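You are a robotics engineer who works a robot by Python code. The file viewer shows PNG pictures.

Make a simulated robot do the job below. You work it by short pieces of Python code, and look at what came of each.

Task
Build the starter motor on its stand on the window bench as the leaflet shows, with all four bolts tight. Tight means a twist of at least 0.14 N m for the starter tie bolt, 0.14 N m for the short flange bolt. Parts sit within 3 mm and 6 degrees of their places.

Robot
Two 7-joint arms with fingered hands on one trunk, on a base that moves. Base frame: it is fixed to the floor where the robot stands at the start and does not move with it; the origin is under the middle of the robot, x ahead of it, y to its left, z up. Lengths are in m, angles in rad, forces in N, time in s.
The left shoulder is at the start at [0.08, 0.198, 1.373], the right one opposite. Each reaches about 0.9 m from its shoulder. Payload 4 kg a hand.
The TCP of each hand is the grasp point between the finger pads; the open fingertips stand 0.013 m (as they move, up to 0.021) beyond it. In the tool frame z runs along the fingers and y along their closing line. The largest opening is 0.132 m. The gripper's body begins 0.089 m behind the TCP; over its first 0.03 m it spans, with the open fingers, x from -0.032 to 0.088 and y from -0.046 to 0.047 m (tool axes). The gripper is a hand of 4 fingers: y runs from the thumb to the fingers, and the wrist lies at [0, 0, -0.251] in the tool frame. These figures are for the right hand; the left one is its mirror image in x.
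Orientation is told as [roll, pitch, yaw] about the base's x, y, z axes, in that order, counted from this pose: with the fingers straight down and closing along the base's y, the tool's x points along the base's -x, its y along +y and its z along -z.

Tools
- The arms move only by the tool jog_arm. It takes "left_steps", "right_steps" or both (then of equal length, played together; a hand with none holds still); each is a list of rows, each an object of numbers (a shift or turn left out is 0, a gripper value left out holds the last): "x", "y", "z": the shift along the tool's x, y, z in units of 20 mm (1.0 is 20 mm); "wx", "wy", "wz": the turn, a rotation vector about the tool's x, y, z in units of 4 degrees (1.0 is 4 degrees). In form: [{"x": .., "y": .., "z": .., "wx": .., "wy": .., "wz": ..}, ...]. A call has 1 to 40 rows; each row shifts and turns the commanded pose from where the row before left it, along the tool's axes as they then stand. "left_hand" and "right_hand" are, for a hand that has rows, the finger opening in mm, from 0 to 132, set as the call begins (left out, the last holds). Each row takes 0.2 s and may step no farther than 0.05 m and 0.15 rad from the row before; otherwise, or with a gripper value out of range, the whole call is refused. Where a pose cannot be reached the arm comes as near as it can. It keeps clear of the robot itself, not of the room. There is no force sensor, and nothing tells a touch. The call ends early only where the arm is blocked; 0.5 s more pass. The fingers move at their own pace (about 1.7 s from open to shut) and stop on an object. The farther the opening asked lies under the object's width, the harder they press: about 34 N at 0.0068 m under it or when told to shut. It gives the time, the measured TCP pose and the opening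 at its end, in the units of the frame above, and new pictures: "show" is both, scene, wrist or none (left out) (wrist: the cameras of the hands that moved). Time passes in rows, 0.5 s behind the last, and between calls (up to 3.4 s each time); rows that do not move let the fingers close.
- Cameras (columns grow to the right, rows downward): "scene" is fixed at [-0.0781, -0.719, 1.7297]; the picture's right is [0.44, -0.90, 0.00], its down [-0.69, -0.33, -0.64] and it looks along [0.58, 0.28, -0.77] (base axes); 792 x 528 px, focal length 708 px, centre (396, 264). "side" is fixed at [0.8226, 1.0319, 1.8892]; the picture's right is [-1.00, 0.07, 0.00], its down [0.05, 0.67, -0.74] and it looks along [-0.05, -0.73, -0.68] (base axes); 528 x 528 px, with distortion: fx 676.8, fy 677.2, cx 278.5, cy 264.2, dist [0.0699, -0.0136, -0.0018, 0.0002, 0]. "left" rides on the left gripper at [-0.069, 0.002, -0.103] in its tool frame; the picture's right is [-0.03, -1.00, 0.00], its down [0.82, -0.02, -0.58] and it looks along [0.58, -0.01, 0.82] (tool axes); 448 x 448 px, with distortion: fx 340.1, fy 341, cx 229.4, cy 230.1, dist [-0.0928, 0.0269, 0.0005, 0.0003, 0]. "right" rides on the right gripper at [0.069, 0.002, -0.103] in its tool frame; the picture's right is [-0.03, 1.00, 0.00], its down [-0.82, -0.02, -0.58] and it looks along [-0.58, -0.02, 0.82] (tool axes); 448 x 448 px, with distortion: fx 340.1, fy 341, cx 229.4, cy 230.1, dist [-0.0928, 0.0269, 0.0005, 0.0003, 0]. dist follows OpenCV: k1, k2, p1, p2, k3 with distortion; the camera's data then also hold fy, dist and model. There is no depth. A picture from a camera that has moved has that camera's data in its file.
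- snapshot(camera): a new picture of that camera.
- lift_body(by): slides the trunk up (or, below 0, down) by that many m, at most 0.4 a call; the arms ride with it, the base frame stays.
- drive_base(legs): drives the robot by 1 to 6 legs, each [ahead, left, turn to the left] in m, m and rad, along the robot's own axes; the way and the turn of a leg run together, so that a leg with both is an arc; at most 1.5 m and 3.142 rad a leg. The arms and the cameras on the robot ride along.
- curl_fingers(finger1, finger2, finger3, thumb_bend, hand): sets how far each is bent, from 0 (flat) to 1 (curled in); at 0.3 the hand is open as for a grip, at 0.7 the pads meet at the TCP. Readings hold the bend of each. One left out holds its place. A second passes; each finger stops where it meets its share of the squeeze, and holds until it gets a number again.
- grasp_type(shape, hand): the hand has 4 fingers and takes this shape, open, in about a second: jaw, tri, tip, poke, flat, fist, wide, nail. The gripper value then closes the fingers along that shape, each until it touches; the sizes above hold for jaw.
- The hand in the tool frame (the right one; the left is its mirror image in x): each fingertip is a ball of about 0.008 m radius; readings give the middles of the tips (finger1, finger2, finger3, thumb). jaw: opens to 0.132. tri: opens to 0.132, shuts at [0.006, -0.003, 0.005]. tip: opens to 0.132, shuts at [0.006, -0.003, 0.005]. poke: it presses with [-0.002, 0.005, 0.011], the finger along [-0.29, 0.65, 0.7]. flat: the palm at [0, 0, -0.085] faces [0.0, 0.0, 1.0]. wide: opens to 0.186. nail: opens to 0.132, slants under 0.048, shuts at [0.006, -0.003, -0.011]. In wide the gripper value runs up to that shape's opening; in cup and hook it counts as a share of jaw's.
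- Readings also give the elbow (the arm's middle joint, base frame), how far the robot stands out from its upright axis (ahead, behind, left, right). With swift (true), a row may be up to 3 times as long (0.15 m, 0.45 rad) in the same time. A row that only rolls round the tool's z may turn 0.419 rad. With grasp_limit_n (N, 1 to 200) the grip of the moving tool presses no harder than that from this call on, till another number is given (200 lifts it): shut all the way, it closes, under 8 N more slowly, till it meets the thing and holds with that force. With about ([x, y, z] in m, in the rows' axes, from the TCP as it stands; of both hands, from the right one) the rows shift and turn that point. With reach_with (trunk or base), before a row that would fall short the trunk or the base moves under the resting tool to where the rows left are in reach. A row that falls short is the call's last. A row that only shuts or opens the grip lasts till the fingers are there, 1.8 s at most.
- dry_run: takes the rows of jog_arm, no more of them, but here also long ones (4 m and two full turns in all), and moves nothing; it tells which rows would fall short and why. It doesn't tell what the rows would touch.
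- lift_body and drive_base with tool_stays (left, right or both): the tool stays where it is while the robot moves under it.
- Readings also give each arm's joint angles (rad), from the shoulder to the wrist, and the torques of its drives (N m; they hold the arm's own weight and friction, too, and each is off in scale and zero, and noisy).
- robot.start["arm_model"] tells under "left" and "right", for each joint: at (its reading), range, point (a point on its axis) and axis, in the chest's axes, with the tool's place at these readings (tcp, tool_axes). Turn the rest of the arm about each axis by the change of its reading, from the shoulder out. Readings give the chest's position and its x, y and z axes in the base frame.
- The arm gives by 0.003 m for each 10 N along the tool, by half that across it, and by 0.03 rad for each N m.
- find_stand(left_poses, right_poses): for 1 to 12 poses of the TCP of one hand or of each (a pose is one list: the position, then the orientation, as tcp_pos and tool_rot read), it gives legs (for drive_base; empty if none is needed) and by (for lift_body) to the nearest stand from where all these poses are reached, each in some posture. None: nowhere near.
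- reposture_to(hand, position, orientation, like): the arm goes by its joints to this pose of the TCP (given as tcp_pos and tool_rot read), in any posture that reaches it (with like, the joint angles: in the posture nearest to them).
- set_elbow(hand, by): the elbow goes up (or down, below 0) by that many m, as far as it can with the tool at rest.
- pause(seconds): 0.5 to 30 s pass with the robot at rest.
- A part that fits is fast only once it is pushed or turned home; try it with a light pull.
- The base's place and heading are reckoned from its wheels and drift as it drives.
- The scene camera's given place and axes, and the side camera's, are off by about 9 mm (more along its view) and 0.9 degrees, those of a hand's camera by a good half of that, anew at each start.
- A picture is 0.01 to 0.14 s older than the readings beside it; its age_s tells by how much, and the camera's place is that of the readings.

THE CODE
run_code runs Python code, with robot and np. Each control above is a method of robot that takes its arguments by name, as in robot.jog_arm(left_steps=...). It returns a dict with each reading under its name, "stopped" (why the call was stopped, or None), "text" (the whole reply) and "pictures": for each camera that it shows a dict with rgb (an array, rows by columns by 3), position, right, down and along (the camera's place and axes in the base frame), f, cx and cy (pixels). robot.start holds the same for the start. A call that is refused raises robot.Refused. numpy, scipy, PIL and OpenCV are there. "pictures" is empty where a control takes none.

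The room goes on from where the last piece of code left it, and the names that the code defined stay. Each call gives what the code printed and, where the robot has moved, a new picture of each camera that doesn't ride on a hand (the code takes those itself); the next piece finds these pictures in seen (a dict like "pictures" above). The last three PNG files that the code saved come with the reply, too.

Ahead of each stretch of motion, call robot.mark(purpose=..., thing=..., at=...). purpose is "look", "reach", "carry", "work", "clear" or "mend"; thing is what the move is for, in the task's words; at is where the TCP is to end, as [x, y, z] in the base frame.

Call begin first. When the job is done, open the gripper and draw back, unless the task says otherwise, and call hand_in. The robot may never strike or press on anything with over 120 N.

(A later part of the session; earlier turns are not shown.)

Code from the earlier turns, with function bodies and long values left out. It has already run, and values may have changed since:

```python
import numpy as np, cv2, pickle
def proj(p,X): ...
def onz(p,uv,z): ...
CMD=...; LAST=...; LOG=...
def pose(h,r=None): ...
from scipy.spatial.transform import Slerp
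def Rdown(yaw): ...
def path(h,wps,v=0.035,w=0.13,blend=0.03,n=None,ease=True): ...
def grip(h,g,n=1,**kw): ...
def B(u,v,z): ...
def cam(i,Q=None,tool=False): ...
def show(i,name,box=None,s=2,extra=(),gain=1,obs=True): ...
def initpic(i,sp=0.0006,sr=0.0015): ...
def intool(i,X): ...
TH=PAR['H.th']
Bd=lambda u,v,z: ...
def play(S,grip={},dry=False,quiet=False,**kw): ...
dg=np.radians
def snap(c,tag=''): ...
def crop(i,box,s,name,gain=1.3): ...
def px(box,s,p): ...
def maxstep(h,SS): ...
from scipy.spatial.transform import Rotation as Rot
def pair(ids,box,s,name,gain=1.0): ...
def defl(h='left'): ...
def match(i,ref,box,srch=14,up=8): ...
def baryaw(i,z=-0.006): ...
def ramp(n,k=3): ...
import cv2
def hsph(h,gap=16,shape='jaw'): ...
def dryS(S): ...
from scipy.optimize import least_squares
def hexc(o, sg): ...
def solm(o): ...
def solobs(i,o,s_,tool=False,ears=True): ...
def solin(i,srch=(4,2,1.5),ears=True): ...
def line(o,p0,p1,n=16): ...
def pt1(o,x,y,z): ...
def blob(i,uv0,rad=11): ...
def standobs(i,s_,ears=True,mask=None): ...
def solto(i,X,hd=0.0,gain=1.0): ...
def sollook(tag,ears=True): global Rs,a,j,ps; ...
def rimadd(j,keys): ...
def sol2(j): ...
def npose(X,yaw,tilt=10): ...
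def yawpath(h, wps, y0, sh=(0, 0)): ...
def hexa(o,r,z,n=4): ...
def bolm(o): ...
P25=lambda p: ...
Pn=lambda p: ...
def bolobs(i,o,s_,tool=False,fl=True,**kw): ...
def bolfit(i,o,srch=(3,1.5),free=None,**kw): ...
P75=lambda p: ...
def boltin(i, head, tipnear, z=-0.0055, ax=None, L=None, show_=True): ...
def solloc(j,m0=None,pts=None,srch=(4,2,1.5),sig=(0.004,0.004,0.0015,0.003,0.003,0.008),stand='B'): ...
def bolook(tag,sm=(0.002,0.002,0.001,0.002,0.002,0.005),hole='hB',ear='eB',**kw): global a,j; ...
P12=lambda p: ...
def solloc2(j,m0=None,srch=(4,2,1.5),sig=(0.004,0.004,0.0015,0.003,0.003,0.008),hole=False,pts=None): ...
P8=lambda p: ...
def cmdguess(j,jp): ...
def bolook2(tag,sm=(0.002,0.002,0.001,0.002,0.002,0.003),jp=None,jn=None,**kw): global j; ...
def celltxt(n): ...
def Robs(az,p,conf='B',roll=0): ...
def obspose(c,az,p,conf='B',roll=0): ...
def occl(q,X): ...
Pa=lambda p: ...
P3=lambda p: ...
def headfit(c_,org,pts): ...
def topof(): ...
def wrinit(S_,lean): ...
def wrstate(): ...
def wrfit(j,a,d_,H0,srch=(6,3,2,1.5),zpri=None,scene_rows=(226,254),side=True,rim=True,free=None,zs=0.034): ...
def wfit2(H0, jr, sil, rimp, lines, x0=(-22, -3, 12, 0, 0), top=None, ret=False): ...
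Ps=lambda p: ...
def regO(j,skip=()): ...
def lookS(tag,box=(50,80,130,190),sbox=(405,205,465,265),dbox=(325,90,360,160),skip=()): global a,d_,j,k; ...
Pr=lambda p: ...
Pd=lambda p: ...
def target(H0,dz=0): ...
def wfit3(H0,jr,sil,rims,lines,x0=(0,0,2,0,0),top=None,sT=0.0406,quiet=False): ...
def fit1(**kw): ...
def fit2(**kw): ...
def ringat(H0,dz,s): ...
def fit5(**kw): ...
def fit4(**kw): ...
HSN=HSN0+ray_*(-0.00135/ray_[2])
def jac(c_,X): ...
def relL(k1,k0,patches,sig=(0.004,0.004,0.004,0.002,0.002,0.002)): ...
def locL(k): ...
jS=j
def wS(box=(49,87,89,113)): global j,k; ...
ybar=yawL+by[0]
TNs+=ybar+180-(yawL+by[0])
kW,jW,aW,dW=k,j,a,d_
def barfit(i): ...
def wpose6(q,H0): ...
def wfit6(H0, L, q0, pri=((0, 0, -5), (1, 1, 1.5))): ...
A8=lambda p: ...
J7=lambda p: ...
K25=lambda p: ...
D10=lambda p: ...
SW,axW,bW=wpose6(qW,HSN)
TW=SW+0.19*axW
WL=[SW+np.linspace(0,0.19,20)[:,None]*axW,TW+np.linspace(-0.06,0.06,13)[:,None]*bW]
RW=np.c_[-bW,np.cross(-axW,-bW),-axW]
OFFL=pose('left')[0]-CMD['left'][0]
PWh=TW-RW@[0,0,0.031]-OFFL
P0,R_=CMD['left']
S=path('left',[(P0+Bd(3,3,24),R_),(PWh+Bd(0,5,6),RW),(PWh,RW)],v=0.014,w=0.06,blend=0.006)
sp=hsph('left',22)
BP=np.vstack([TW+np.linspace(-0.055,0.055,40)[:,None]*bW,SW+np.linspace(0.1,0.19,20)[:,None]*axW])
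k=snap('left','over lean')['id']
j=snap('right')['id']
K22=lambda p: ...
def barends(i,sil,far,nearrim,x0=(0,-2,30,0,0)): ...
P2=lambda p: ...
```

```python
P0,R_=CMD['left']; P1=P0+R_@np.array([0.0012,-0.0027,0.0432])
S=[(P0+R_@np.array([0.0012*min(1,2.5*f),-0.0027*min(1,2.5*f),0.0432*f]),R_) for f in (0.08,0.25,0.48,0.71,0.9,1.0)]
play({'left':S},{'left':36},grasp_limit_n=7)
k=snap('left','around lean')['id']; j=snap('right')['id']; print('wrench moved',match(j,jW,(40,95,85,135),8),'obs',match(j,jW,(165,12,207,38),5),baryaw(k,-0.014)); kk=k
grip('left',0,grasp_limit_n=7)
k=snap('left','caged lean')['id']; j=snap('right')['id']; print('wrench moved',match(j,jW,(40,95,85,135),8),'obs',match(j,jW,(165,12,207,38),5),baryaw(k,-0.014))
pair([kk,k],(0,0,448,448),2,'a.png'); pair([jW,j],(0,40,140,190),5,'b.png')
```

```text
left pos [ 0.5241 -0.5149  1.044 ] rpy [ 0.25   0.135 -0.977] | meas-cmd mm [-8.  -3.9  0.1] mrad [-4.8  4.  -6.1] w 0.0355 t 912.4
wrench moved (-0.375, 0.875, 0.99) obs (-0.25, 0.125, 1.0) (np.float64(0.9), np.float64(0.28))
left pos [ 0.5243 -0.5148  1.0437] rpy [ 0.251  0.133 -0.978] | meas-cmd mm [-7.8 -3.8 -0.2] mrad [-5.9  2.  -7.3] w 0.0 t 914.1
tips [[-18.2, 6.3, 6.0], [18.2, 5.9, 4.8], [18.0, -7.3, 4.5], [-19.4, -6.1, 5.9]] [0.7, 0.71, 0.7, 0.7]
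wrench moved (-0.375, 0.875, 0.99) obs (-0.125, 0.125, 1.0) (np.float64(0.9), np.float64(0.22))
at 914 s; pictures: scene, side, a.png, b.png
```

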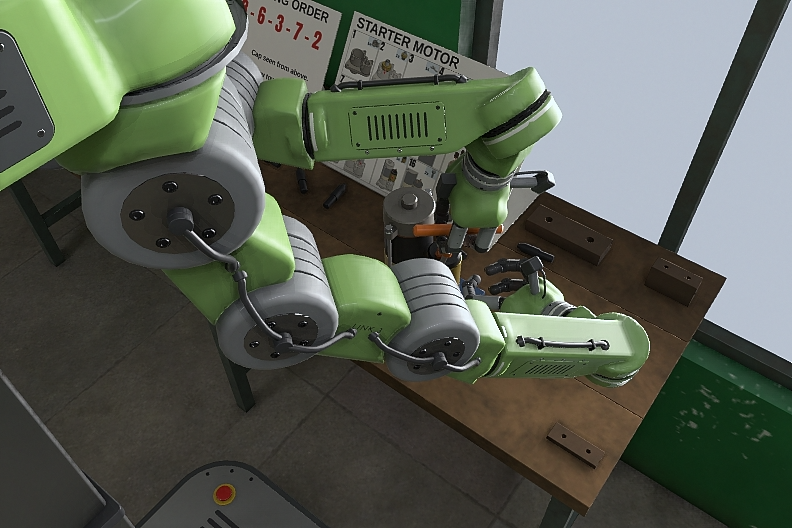

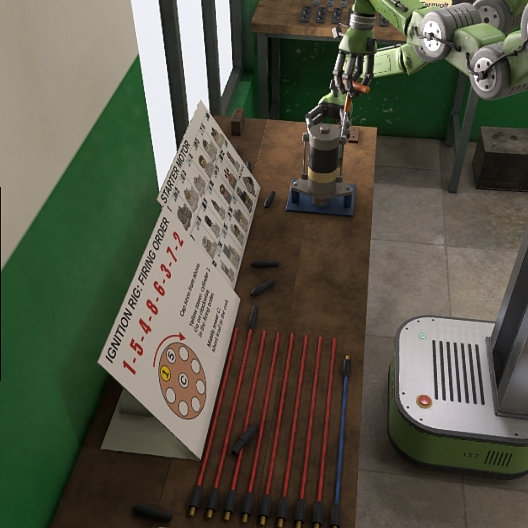

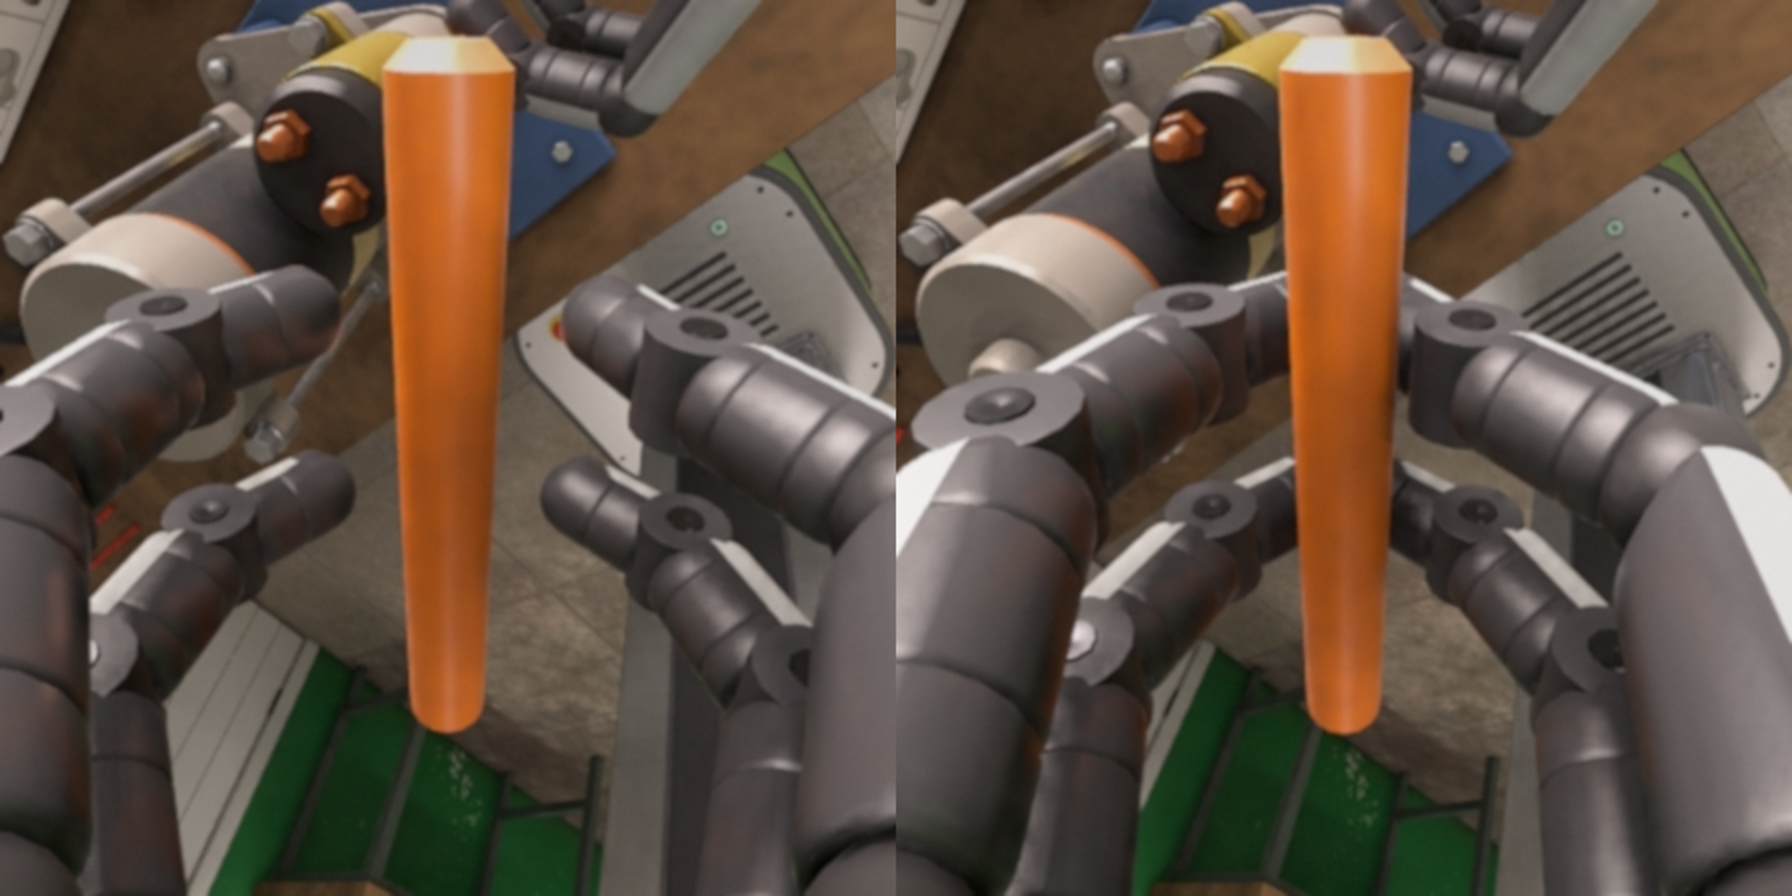

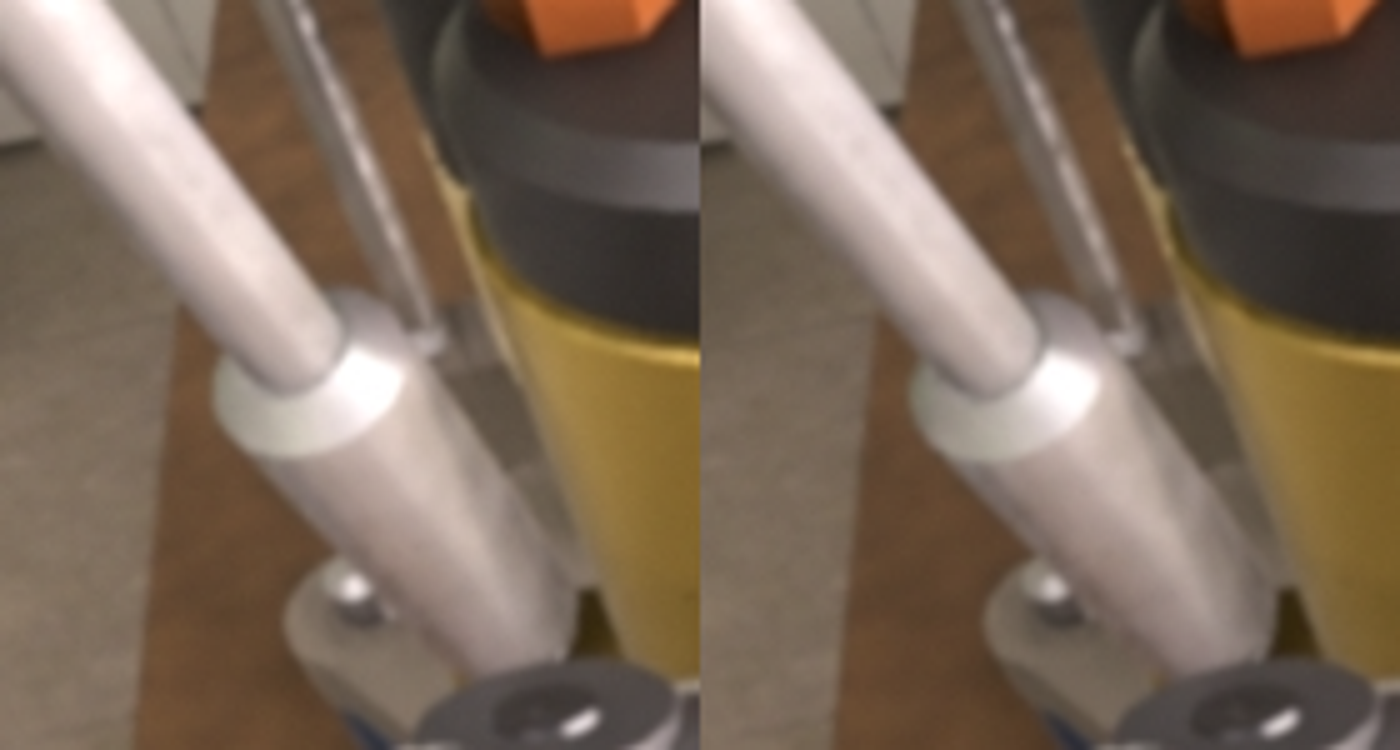

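```python
P0,R_=CMD['left']; Pv=HSN+[0,0,-0.006]-OFFL; yawL=-47
Pe=B(-0.0305,-0.0633,1.0490); Re=Rdown(TH+dg(yawL)); sl=Slerp([0,1],Rot.from_matrix([R_,Re])); l0=R_.T@(P0-Pv); l1=Re.T@(Pe-Pv); print(np.round(l0*1000,1),np.round(l1*1000,1))
S=[]
for f in ramp(12):
    Rr=sl([min(f,1)]).as_matrix()[0]; S.append((Pv+Rr@(l0+(l1-l0)*f),Rr))
robot.mark(purpose='mend',thing='stand the socket wrench upright on the bolt',at=Pe.tolist())
play({'left':S})
def wT(tag=''):
    global k,j
    k=snap('left',tag)['id']; j=snap('right',tag)['id']; m=match(j,jS,(49,87,89,113),14); o=match(j,jS,(165,12,207,38),5)
    print(tag,'t',LAST['t'],'socket top px',(m[0]-o[0],m[1]-o[1]),m[2],'bar',tuple(map(float,baryaw(k,-0.013))),'J7',LAST['left_joint torques'][6])
wT('upright'); crop(k,(0,0,448,448),2,'a.png'); pair([jS,j],(30,60,130,190),7,'b.png',1.0)
```

```text
[   1.    -1.8 -178.6] [  -1.5   -0.8 -175.9]
left pos [ 0.5514 -0.4708  1.051 ] rpy [ 0.003 -0.003 -1.032] | meas-cmd mm [-6.8 -3.2  2. ] mrad [-1.  -4.1 -8.7] w 0.0 t 916.8
upright t 916.8 socket top px (0.625, 0.5) 0.99 bar (4.4, -0.44) J7 -0.07
at 917 s; pictures: scene, side, a.png, b.png
```

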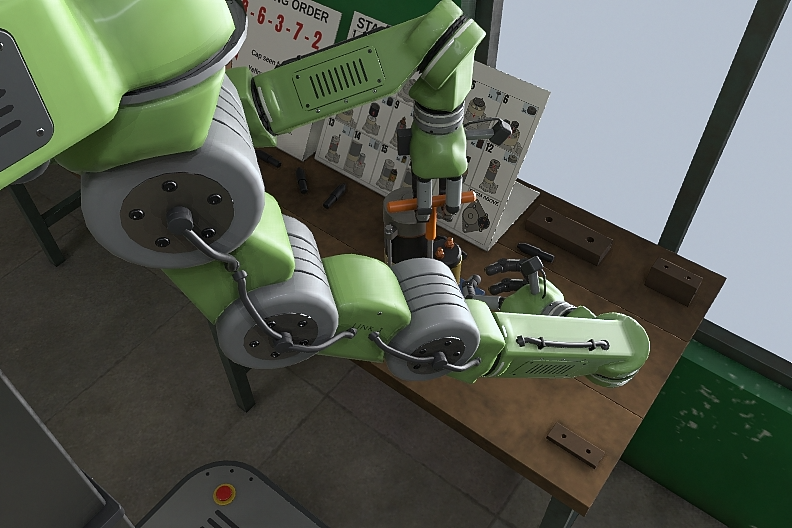

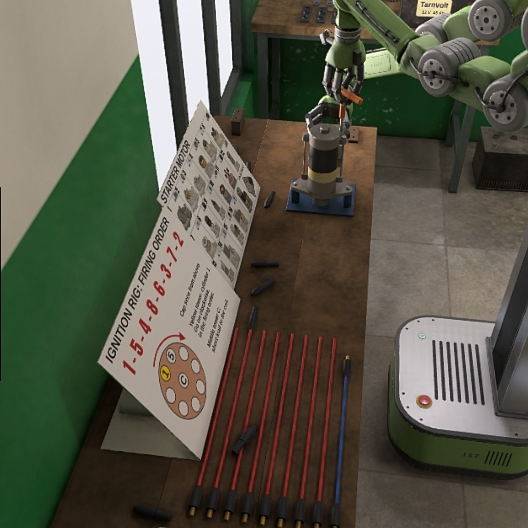

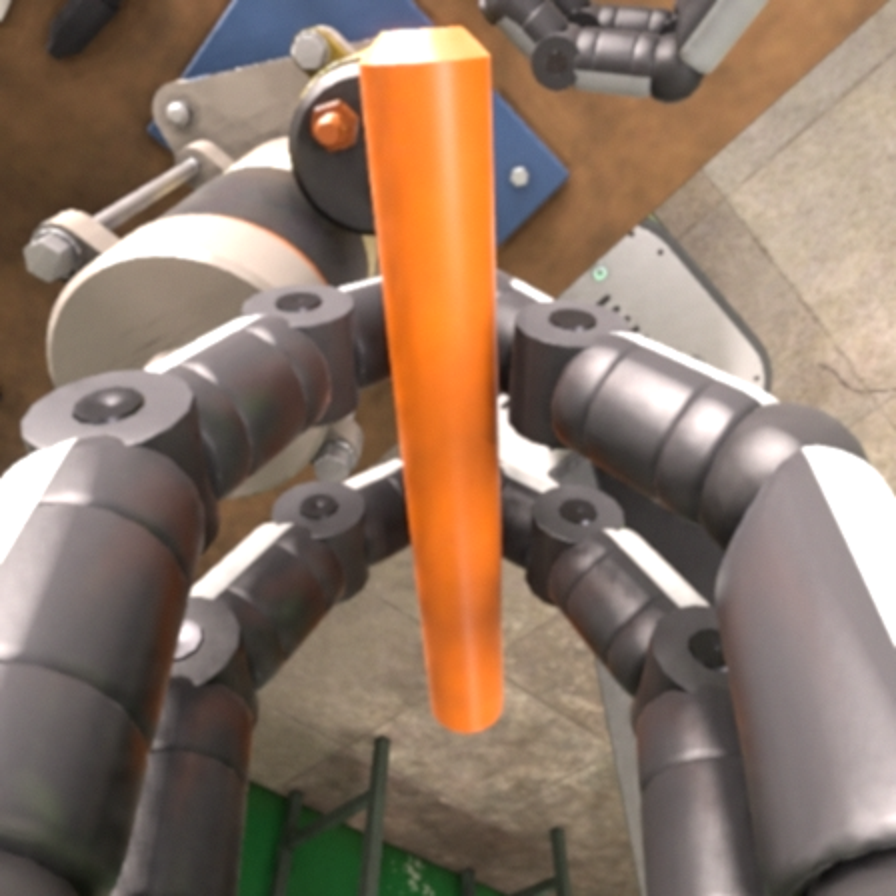

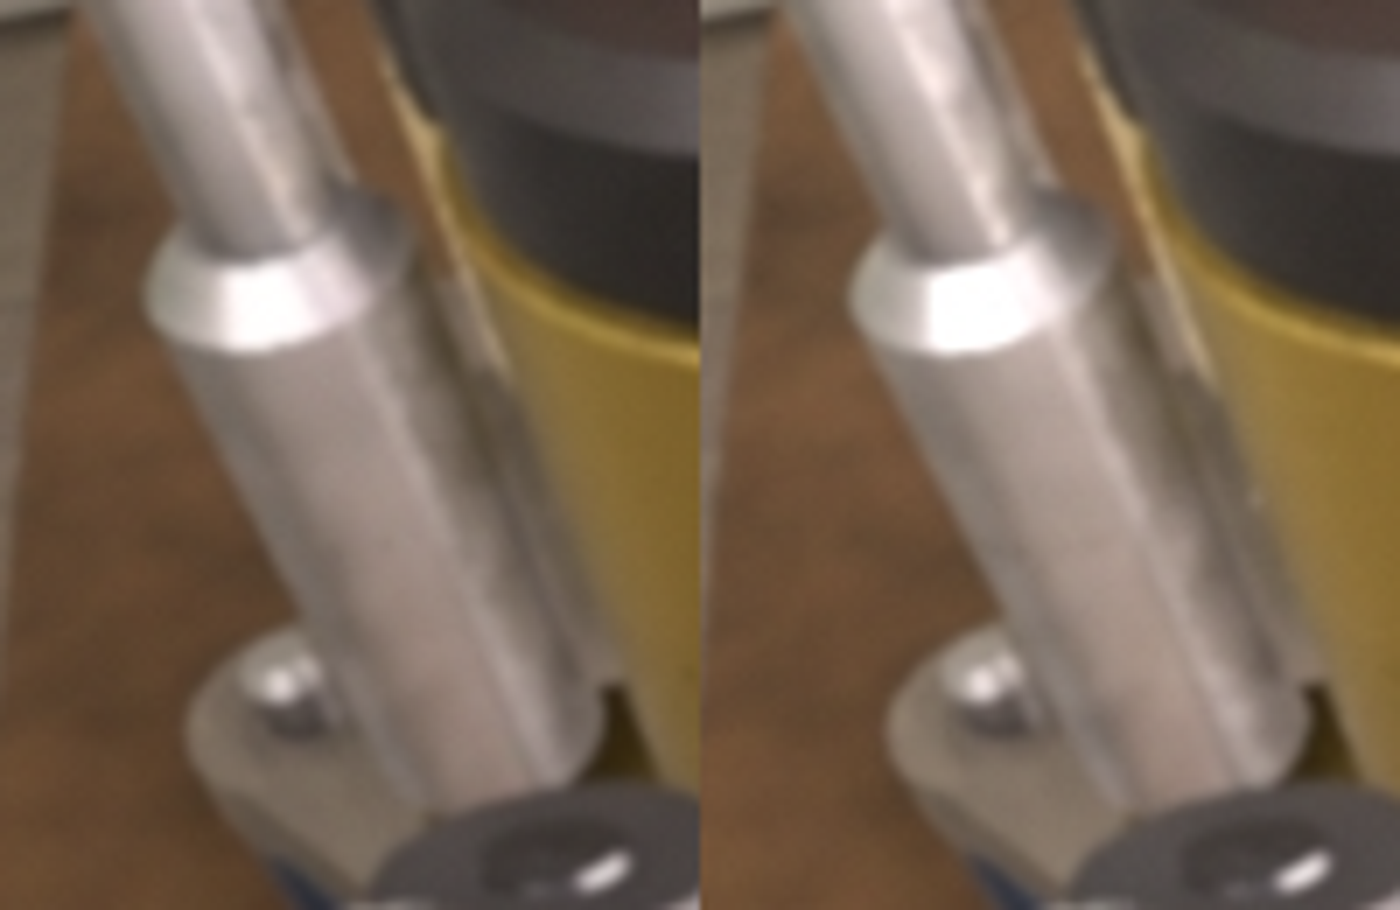

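```python
def barauto(i,x0=(0,0,0,-12,0)):
    im=LOG[i]['rgb'].astype(float); m=((im[...,0]-im[...,2])>45)&(im[...,0]>90)&((im[...,1]-im[...,2])>8)&((im[...,0]-im[...,1])>25)
    n_,lab=cv2.connectedComponents(m.astype(np.uint8)); L_=np.bincount(lab[60:320,170:290].ravel(),minlength=n_); L_[0]=0; M_=lab==L_.argmax(); ys=np.where(M_.any(1))[0]
    return ys.min(),ys.max()
crop(808,(140,10,240,70),9,'a.png'); crop(579,(140,10,240,70),9,'b.png'); pair([808,579],(210,280,290,340),8,'c.png')
print(barauto(808),barauto(579),barauto(k))
print(LOG[808]['read']['left_joint angles'],LOG[579]['read']['left_joint angles'],LOG[810]['read']['left_joint angles'])
print(LOG[808]['read']['left_tcp_pos'],LOG[808]['cmd'][0],LOG[579]['read']['left_tcp_pos'],LOG[579]['cmd'][0])
```

```text
(np.int64(21), np.int64(328)) (np.int64(17), np.int64(326)) (np.int64(0), np.int64(367))
[-0.778, 0.29, 1.279, 0.227, 2.334, 2.251, -2.73] [-0.901, 0.258, 1.682, 0.019, 2.117, 2.555, -2.866] [-0.778, 0.284, 1.262, 0.251, 2.334, 2.251, -2.738]
[np.float64(0.5501167062003245), np.float64(-0.4703140396077504), np.float64(1.0699999999999998)] [ 0.5583 -0.4676  1.068 ] [np.float64(0.5530560938575928), np.float64(-0.40024978338390765), np.float64(1.1703999999999999)] [ 0.5526 -0.4018  1.1705]
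at 917 s; pictures: a.png, b.png, c.png
```

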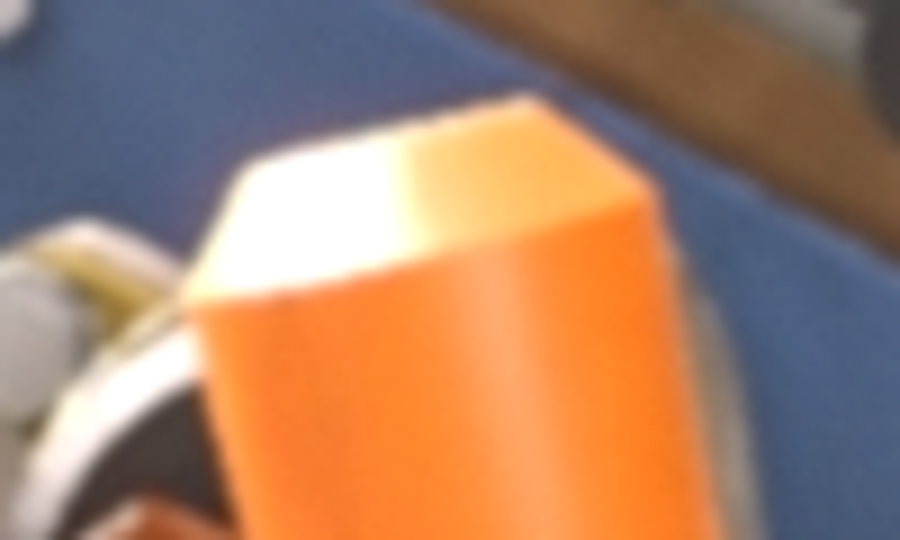

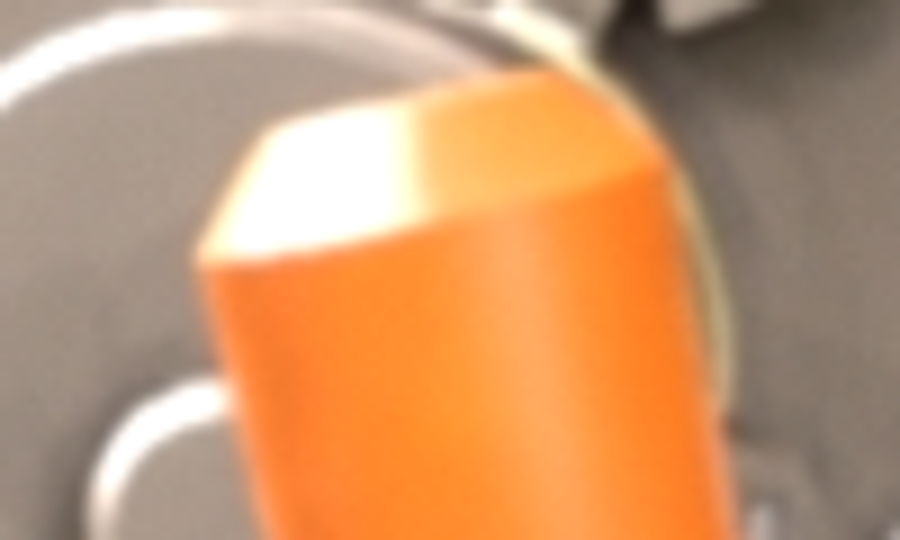

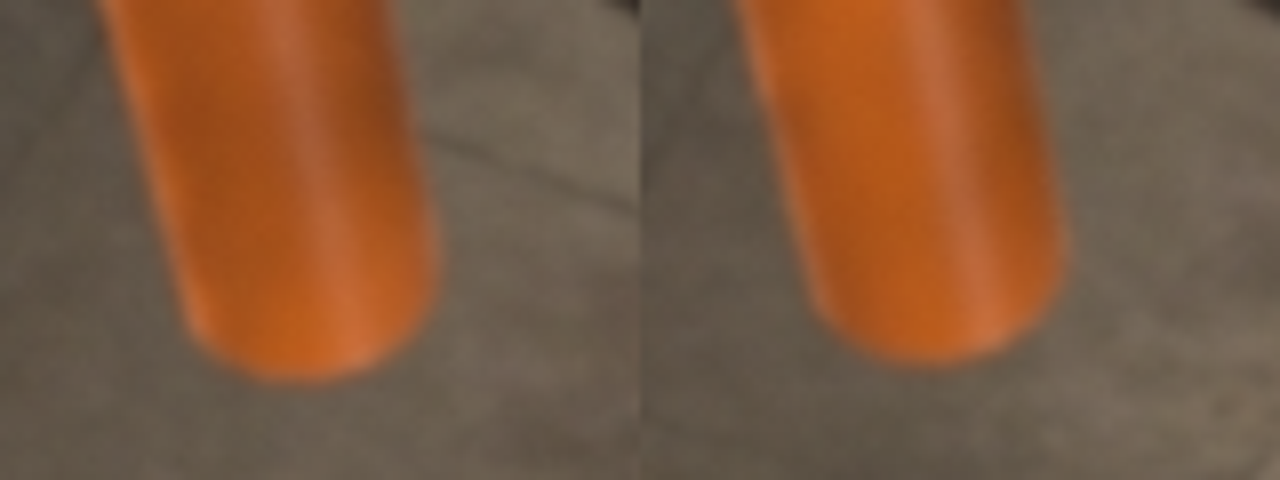

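```python
C9=lambda p:px((140,10),9,p); C8=lambda p:px((210,280),8,p)
_=barends(808,[C9((205,350)),C9((683,300)),C9((245,535)),C9((722,535)),C8((115,40)),C8((395,40)),C8((175,270)),C8((432,200))],C8((300,383))[1],C9((440,262))[1],x0=(0,0,3,-12,0))
_=barends(579,[C9((222,350)),C9((697,300)),C9((265,535)),C9((740,535)),C8((105,40)),C8((387,40)),C8((165,270)),C8((422,200))],C8((290,370))[1],C9((450,222))[1],x0=(0,0,3,-12,0))
_=barends(k,[P2(p) for p in ((362,80),(492,80),(385,300),(496,250),(428,700),(503,700))],P2((468,733))[1],P2((426,64))[1],x0=(0,0,-13,-4,0))
```

```text
[  1.   -0.3   5.1 -12.   -0.2] [-0.14  0.05  0.09 -0.1  -0.14 -0.33 -0.09  0.11  0.02 -0.03 -0.08]
[  0.   -0.    5.3 -11.4  -0.2] [-0.08 -0.06 -0.    0.01 -0.01 -0.29 -0.11  0.15  0.01 -0.02 -0.07]
[ -1.   -0.5 -14.6  -4.1  -0.5] [-0.09 -0.15 -0.11 -0.04  0.16  0.14  0.   -0.   -0.18]
at 917 s; pictures: none, as the robot has not moved
```

```python
def upback(Pf,yb,up=27,g=28,back=180,pre=0,**kw):
    global yawL
    P0=CMD['left'][0].copy(); Pu=Pf+Bd(0,0,up); S=[]; y=yawL; Y=lambda t:Rdown(TH+dg(t))
    n=int(np.ceil(abs(yb-y)/8.3)); S+=[(P0,Y(y+(yb-y)*(i+1)/n)) for i in range(n)]+[(P0,Y(yb))]*pre
    m=4 if (Pu-P0)[2]<0.032 else 6
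    S+=[(P0+(Pu-P0)*f,Y(yb)) for f in ramp(m,1)]
    fr=np.array([0.5,1,1,1,1,1,1,1,0.8,0.4]); S+=[(Pu,Y(yb+back*f)) for f in np.cumsum(fr)/fr.sum()]; yawL=yb+back
    return play({'left':S},{'left':g},quiet=True,**kw)
def downturn(Pf,tot,g=22,rate=19,**kw):
    global yawL
    P0=CMD['left'][0].copy(); y=yawL; Y=lambda t:Rdown(TH+dg(t)); S=[(P0+(Pf-P0)*f,Y(y)) for f in (0.2,0.52,0.82,1.0)]
    n=int(np.ceil(tot/rate))+1; fr=np.ones(n); fr[0]=0.45; fr[-1]=0.55; S+=[(Pf,Y(y-tot*f)) for f in np.cumsum(fr)/fr.sum()]; yawL=y-tot
    return play({'left':S},{'left':g},quiet=True,**kw)
def wU(zb,ref=None,box=None):
    global k,j
    ref=jS if ref is None else ref; box=SBOX if box is None else box
    k=snap('left')['id']; j=snap('right')['id']; m=match(j,ref,box,14); o=match(j,ref,OBOX,5); by=tuple(map(float,baryaw(k,zb))); d=(m[0]-o[0],m[1]-o[1])
    print('yaw',round(yawL,1),'bar',by,'J7',LAST['left_joint torques'][6],'defl',tuple(map(float,defl())),'socket px',d,m[2],LAST['stopped'],'t',LAST['t']); return by,d,m[2]
SBOX=(49,87,89,113); OBOX=(165,12,207,38); PfS=B(-0.0305,-0.0633,1.068)
robot.mark(purpose='work',thing='turn the near short flange bolt in',at=PfS.tolist())
r=upback(PfS,-43,pre=1,grasp_limit_n=14); by,d,sc=wU(0.032)
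crop(k,(0,0,448,448),2,'a.png'); pair([jS,j],(30,60,130,190),7,'b.png',1.0)
```

```text
yaw 137 bar (-1.0, 0.81) J7 -0.07 defl (43.8, 43.2) socket px (0.75, 0.75) 0.99 None t 921.3
at 921 s; pictures: scene, side, a.png, b.png
```

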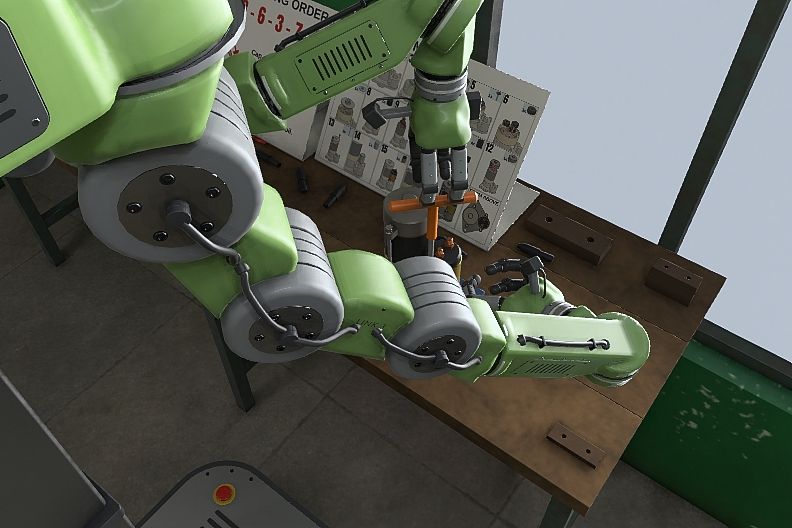

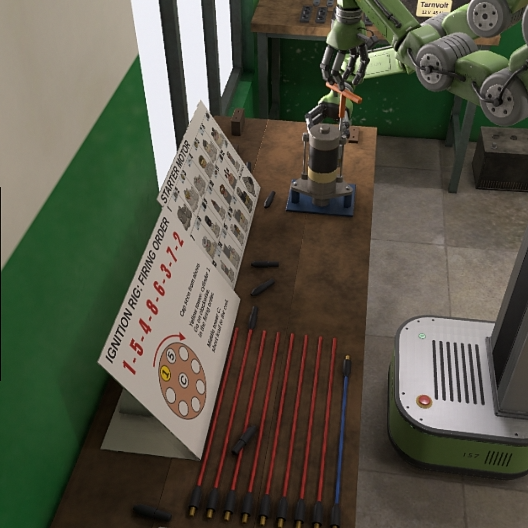

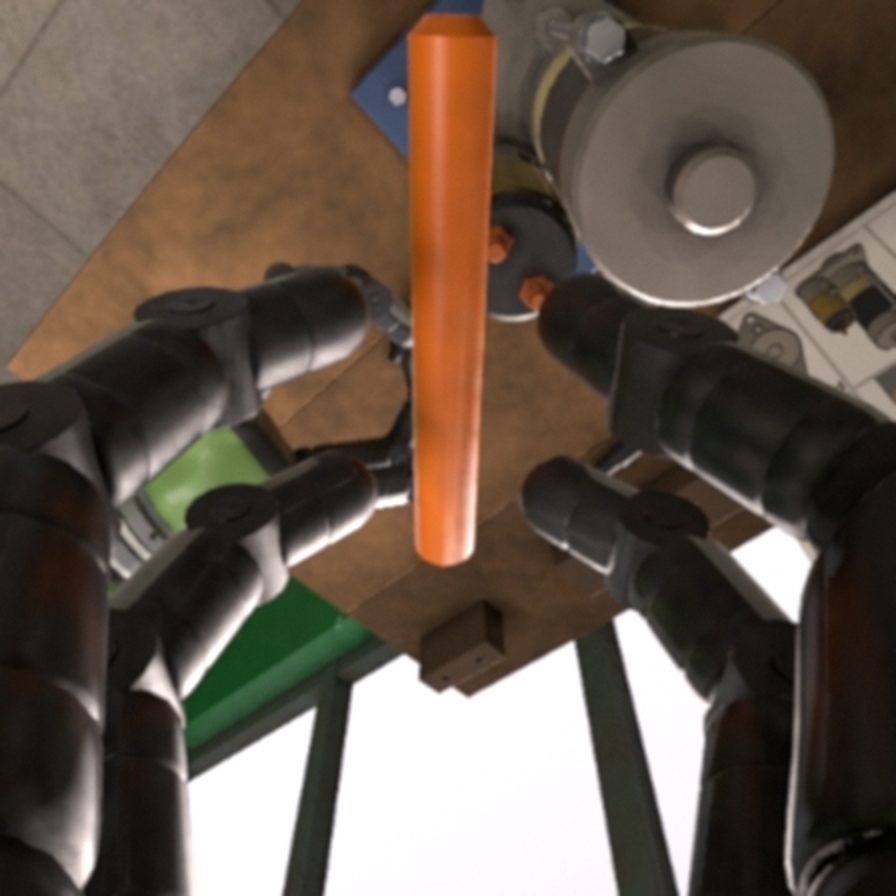

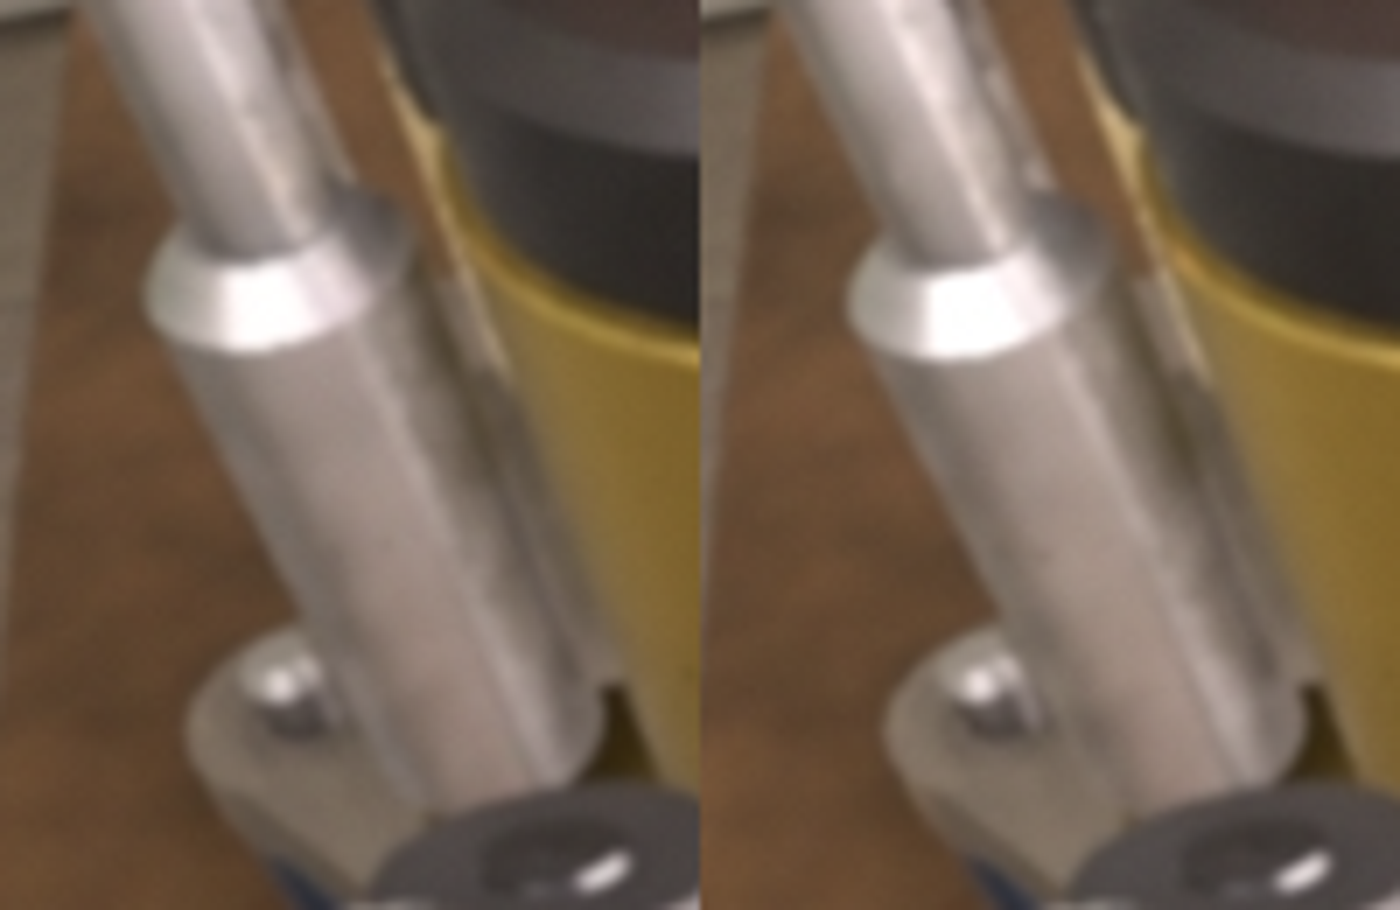

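```python
def halfturns(n,yend=-62,dzs=0.4):
    global PfS,TNs,ybar
    for c in range(n):
        if yawL<0:
            PfS=PfS+Bd(0,0,-dzs); r=upback(PfS,ybar); by,d,sc=wU(0.032)
            if sc<0.9 or abs(by[1])>3 or abs(by[0])>8 or LAST['stopped']: print('not upright'); return False
        b0=yawL; r=downturn(PfS,yawL-yend); by,d,sc=wU(0.005); ybar=yawL+by[0]; TNs+=b0-ybar; print('turned',round(TNs))
        if by[0]>14.5 or by[0]<9 or sc<0.9 or LAST['stopped'] or LAST['left_joint torques'][6]<-0.16: print('load'); return False
    return True
TNs=294; halfturns(3)
crop(k,(0,0,448,448),2,'a.png'); pair([jS,j],(30,60,130,190),7,'b.png',1.0)
```

```text
yaw -62 bar (12.1, 0.0) J7 -0.02 defl (38.4, 38.5) socket px (1.625, 2.375) 0.99 None t 925.0
turned 481
yaw 130.1 bar (-2.3, 3.08) J7 -0.08 defl (43.7, 44.3) socket px (0.875, 2.5) 0.99 None t 928.5
not upright
at 929 s; pictures: scene, side, a.png, b.png
```

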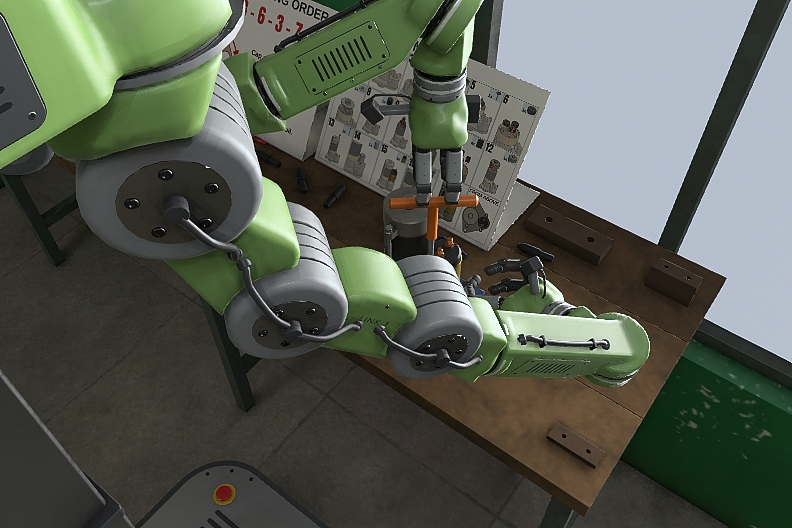

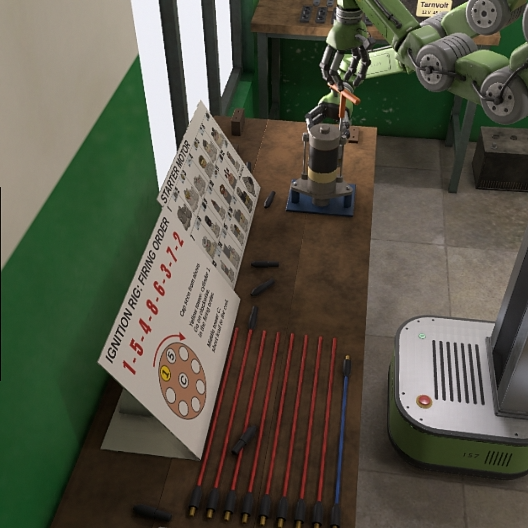

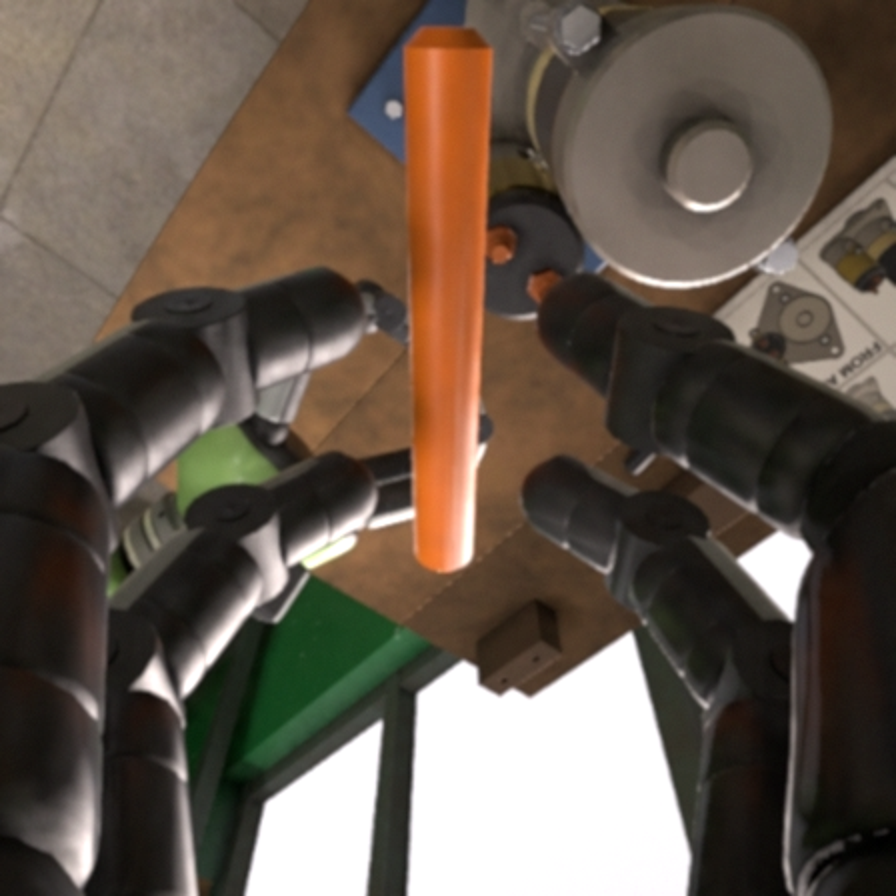

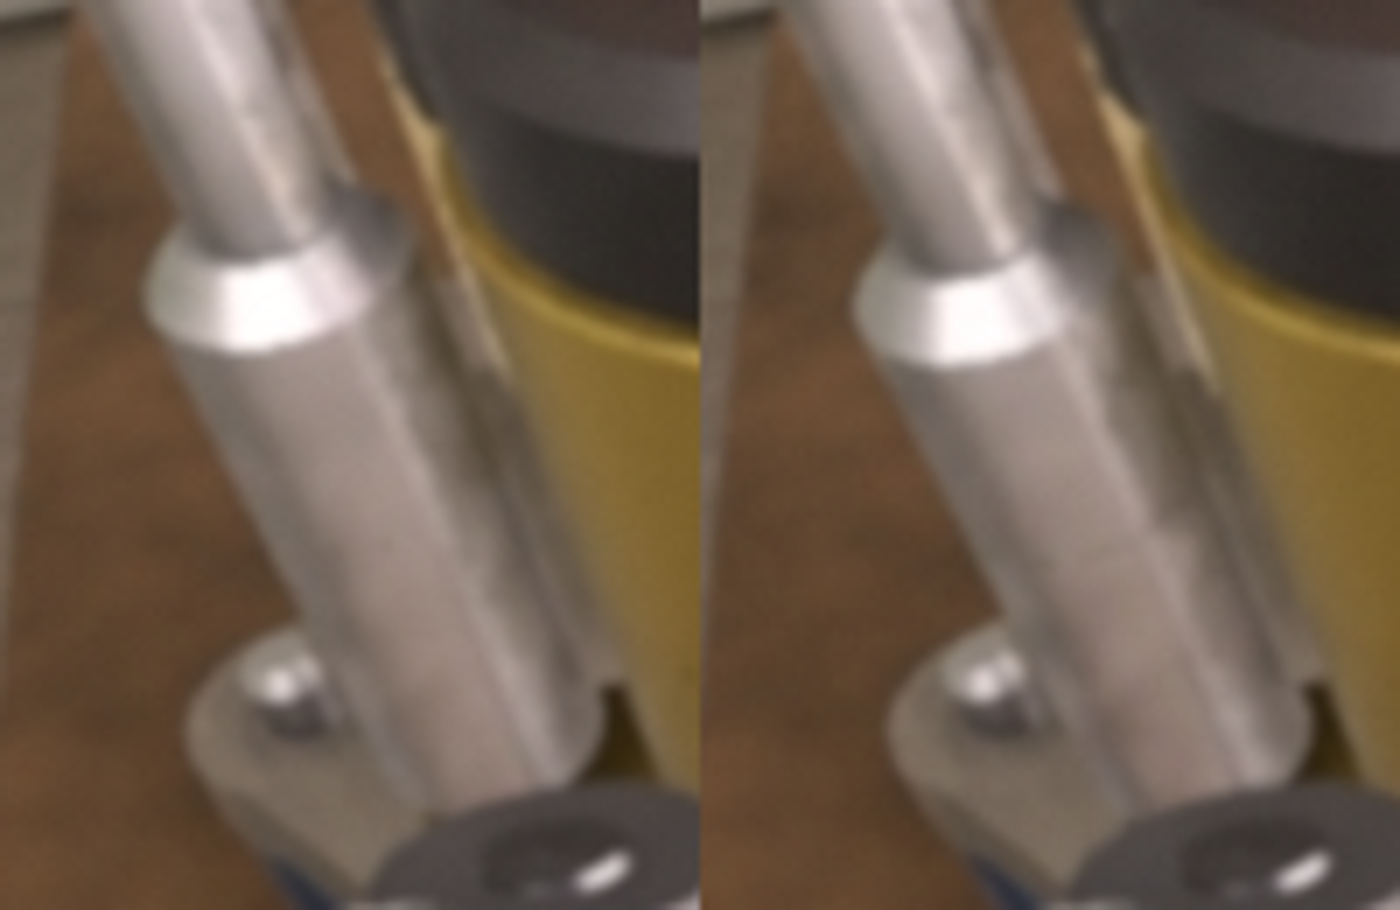

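```python
print(LAST['chest position'],LAST['right_joint angles'],LAST['left_joint angles'])
def halfturns(n,yend=-62,dzs=0.4):
    global PfS,TNs,ybar
    for c in range(n):
        if yawL<0:
            d0=wU.last; PfS=PfS+Bd(0,0,-dzs); r=upback(PfS,ybar); by,d,sc=wU(0.032)
            if sc<0.9 or np.hypot(d[0]-d0[0],d[1]-d0[1])>2.2 or LAST['stopped']: print('not upright'); return False
        b0=yawL; r=downturn(PfS,yawL-yend); by,d,sc=wU(0.005); wU.last=d; ybar=yawL+by[0]; TNs+=b0-ybar; print('turned',round(TNs),'chest',LAST['chest position'][2])
        if by[0]>14.5 or by[0]<9 or sc<0.9 or LAST['stopped'] or LAST['left_joint torques'][6]<-0.16: print('load'); return False
    return True
halfturns(3)
crop(k,(0,0,448,448),2,'a.png'); pair([jS,j],(30,60,130,190),7,'b.png',1.0)
```

```text
[np.float64(0.1433499001762184), np.float64(-0.21469403742296989), np.float64(1.4222999999999997)] [0.62, 0.333, 0.349, 0.407, 1.773, -2.079, 0.129] [-0.778, 0.344, 0.958, 0.696, 2.032, 2.655, 0.365]
yaw -62.0 bar (11.7, -0.01) J7 -0.01 defl (39.3, 38.9) socket px (2.0, 3.25) 0.99 None t 932.2
turned 661 chest 1.4197999999999997
yaw 129.7 bar (-2.2, 4.54) J7 -0.02 defl (44.4, 44.9) socket px (1.375, 3.5) 0.99 None t 935.8
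yaw -62.0 bar (11.7, 0.01) J7 -0.04 defl (37.6, 38.2) socket px (2.625, 4.375) 0.99 None t 939.3
turned 841 chest 1.4223999999999999
yaw 129.7 bar (-1.8, 1.67) J7 -0.09 defl (44.0, 44.1) socket px (1.75, 4.75) 0.99 None t 942.9
yaw -62.0 bar (12.5, -0.32) J7 -0.01 defl (39.1, 38.4) socket px (2.875, 5.5) 0.99 None t 946.6
turned 1020 chest 1.4250999999999998
at 947 s; pictures: scene, side, a.png, b.png
```

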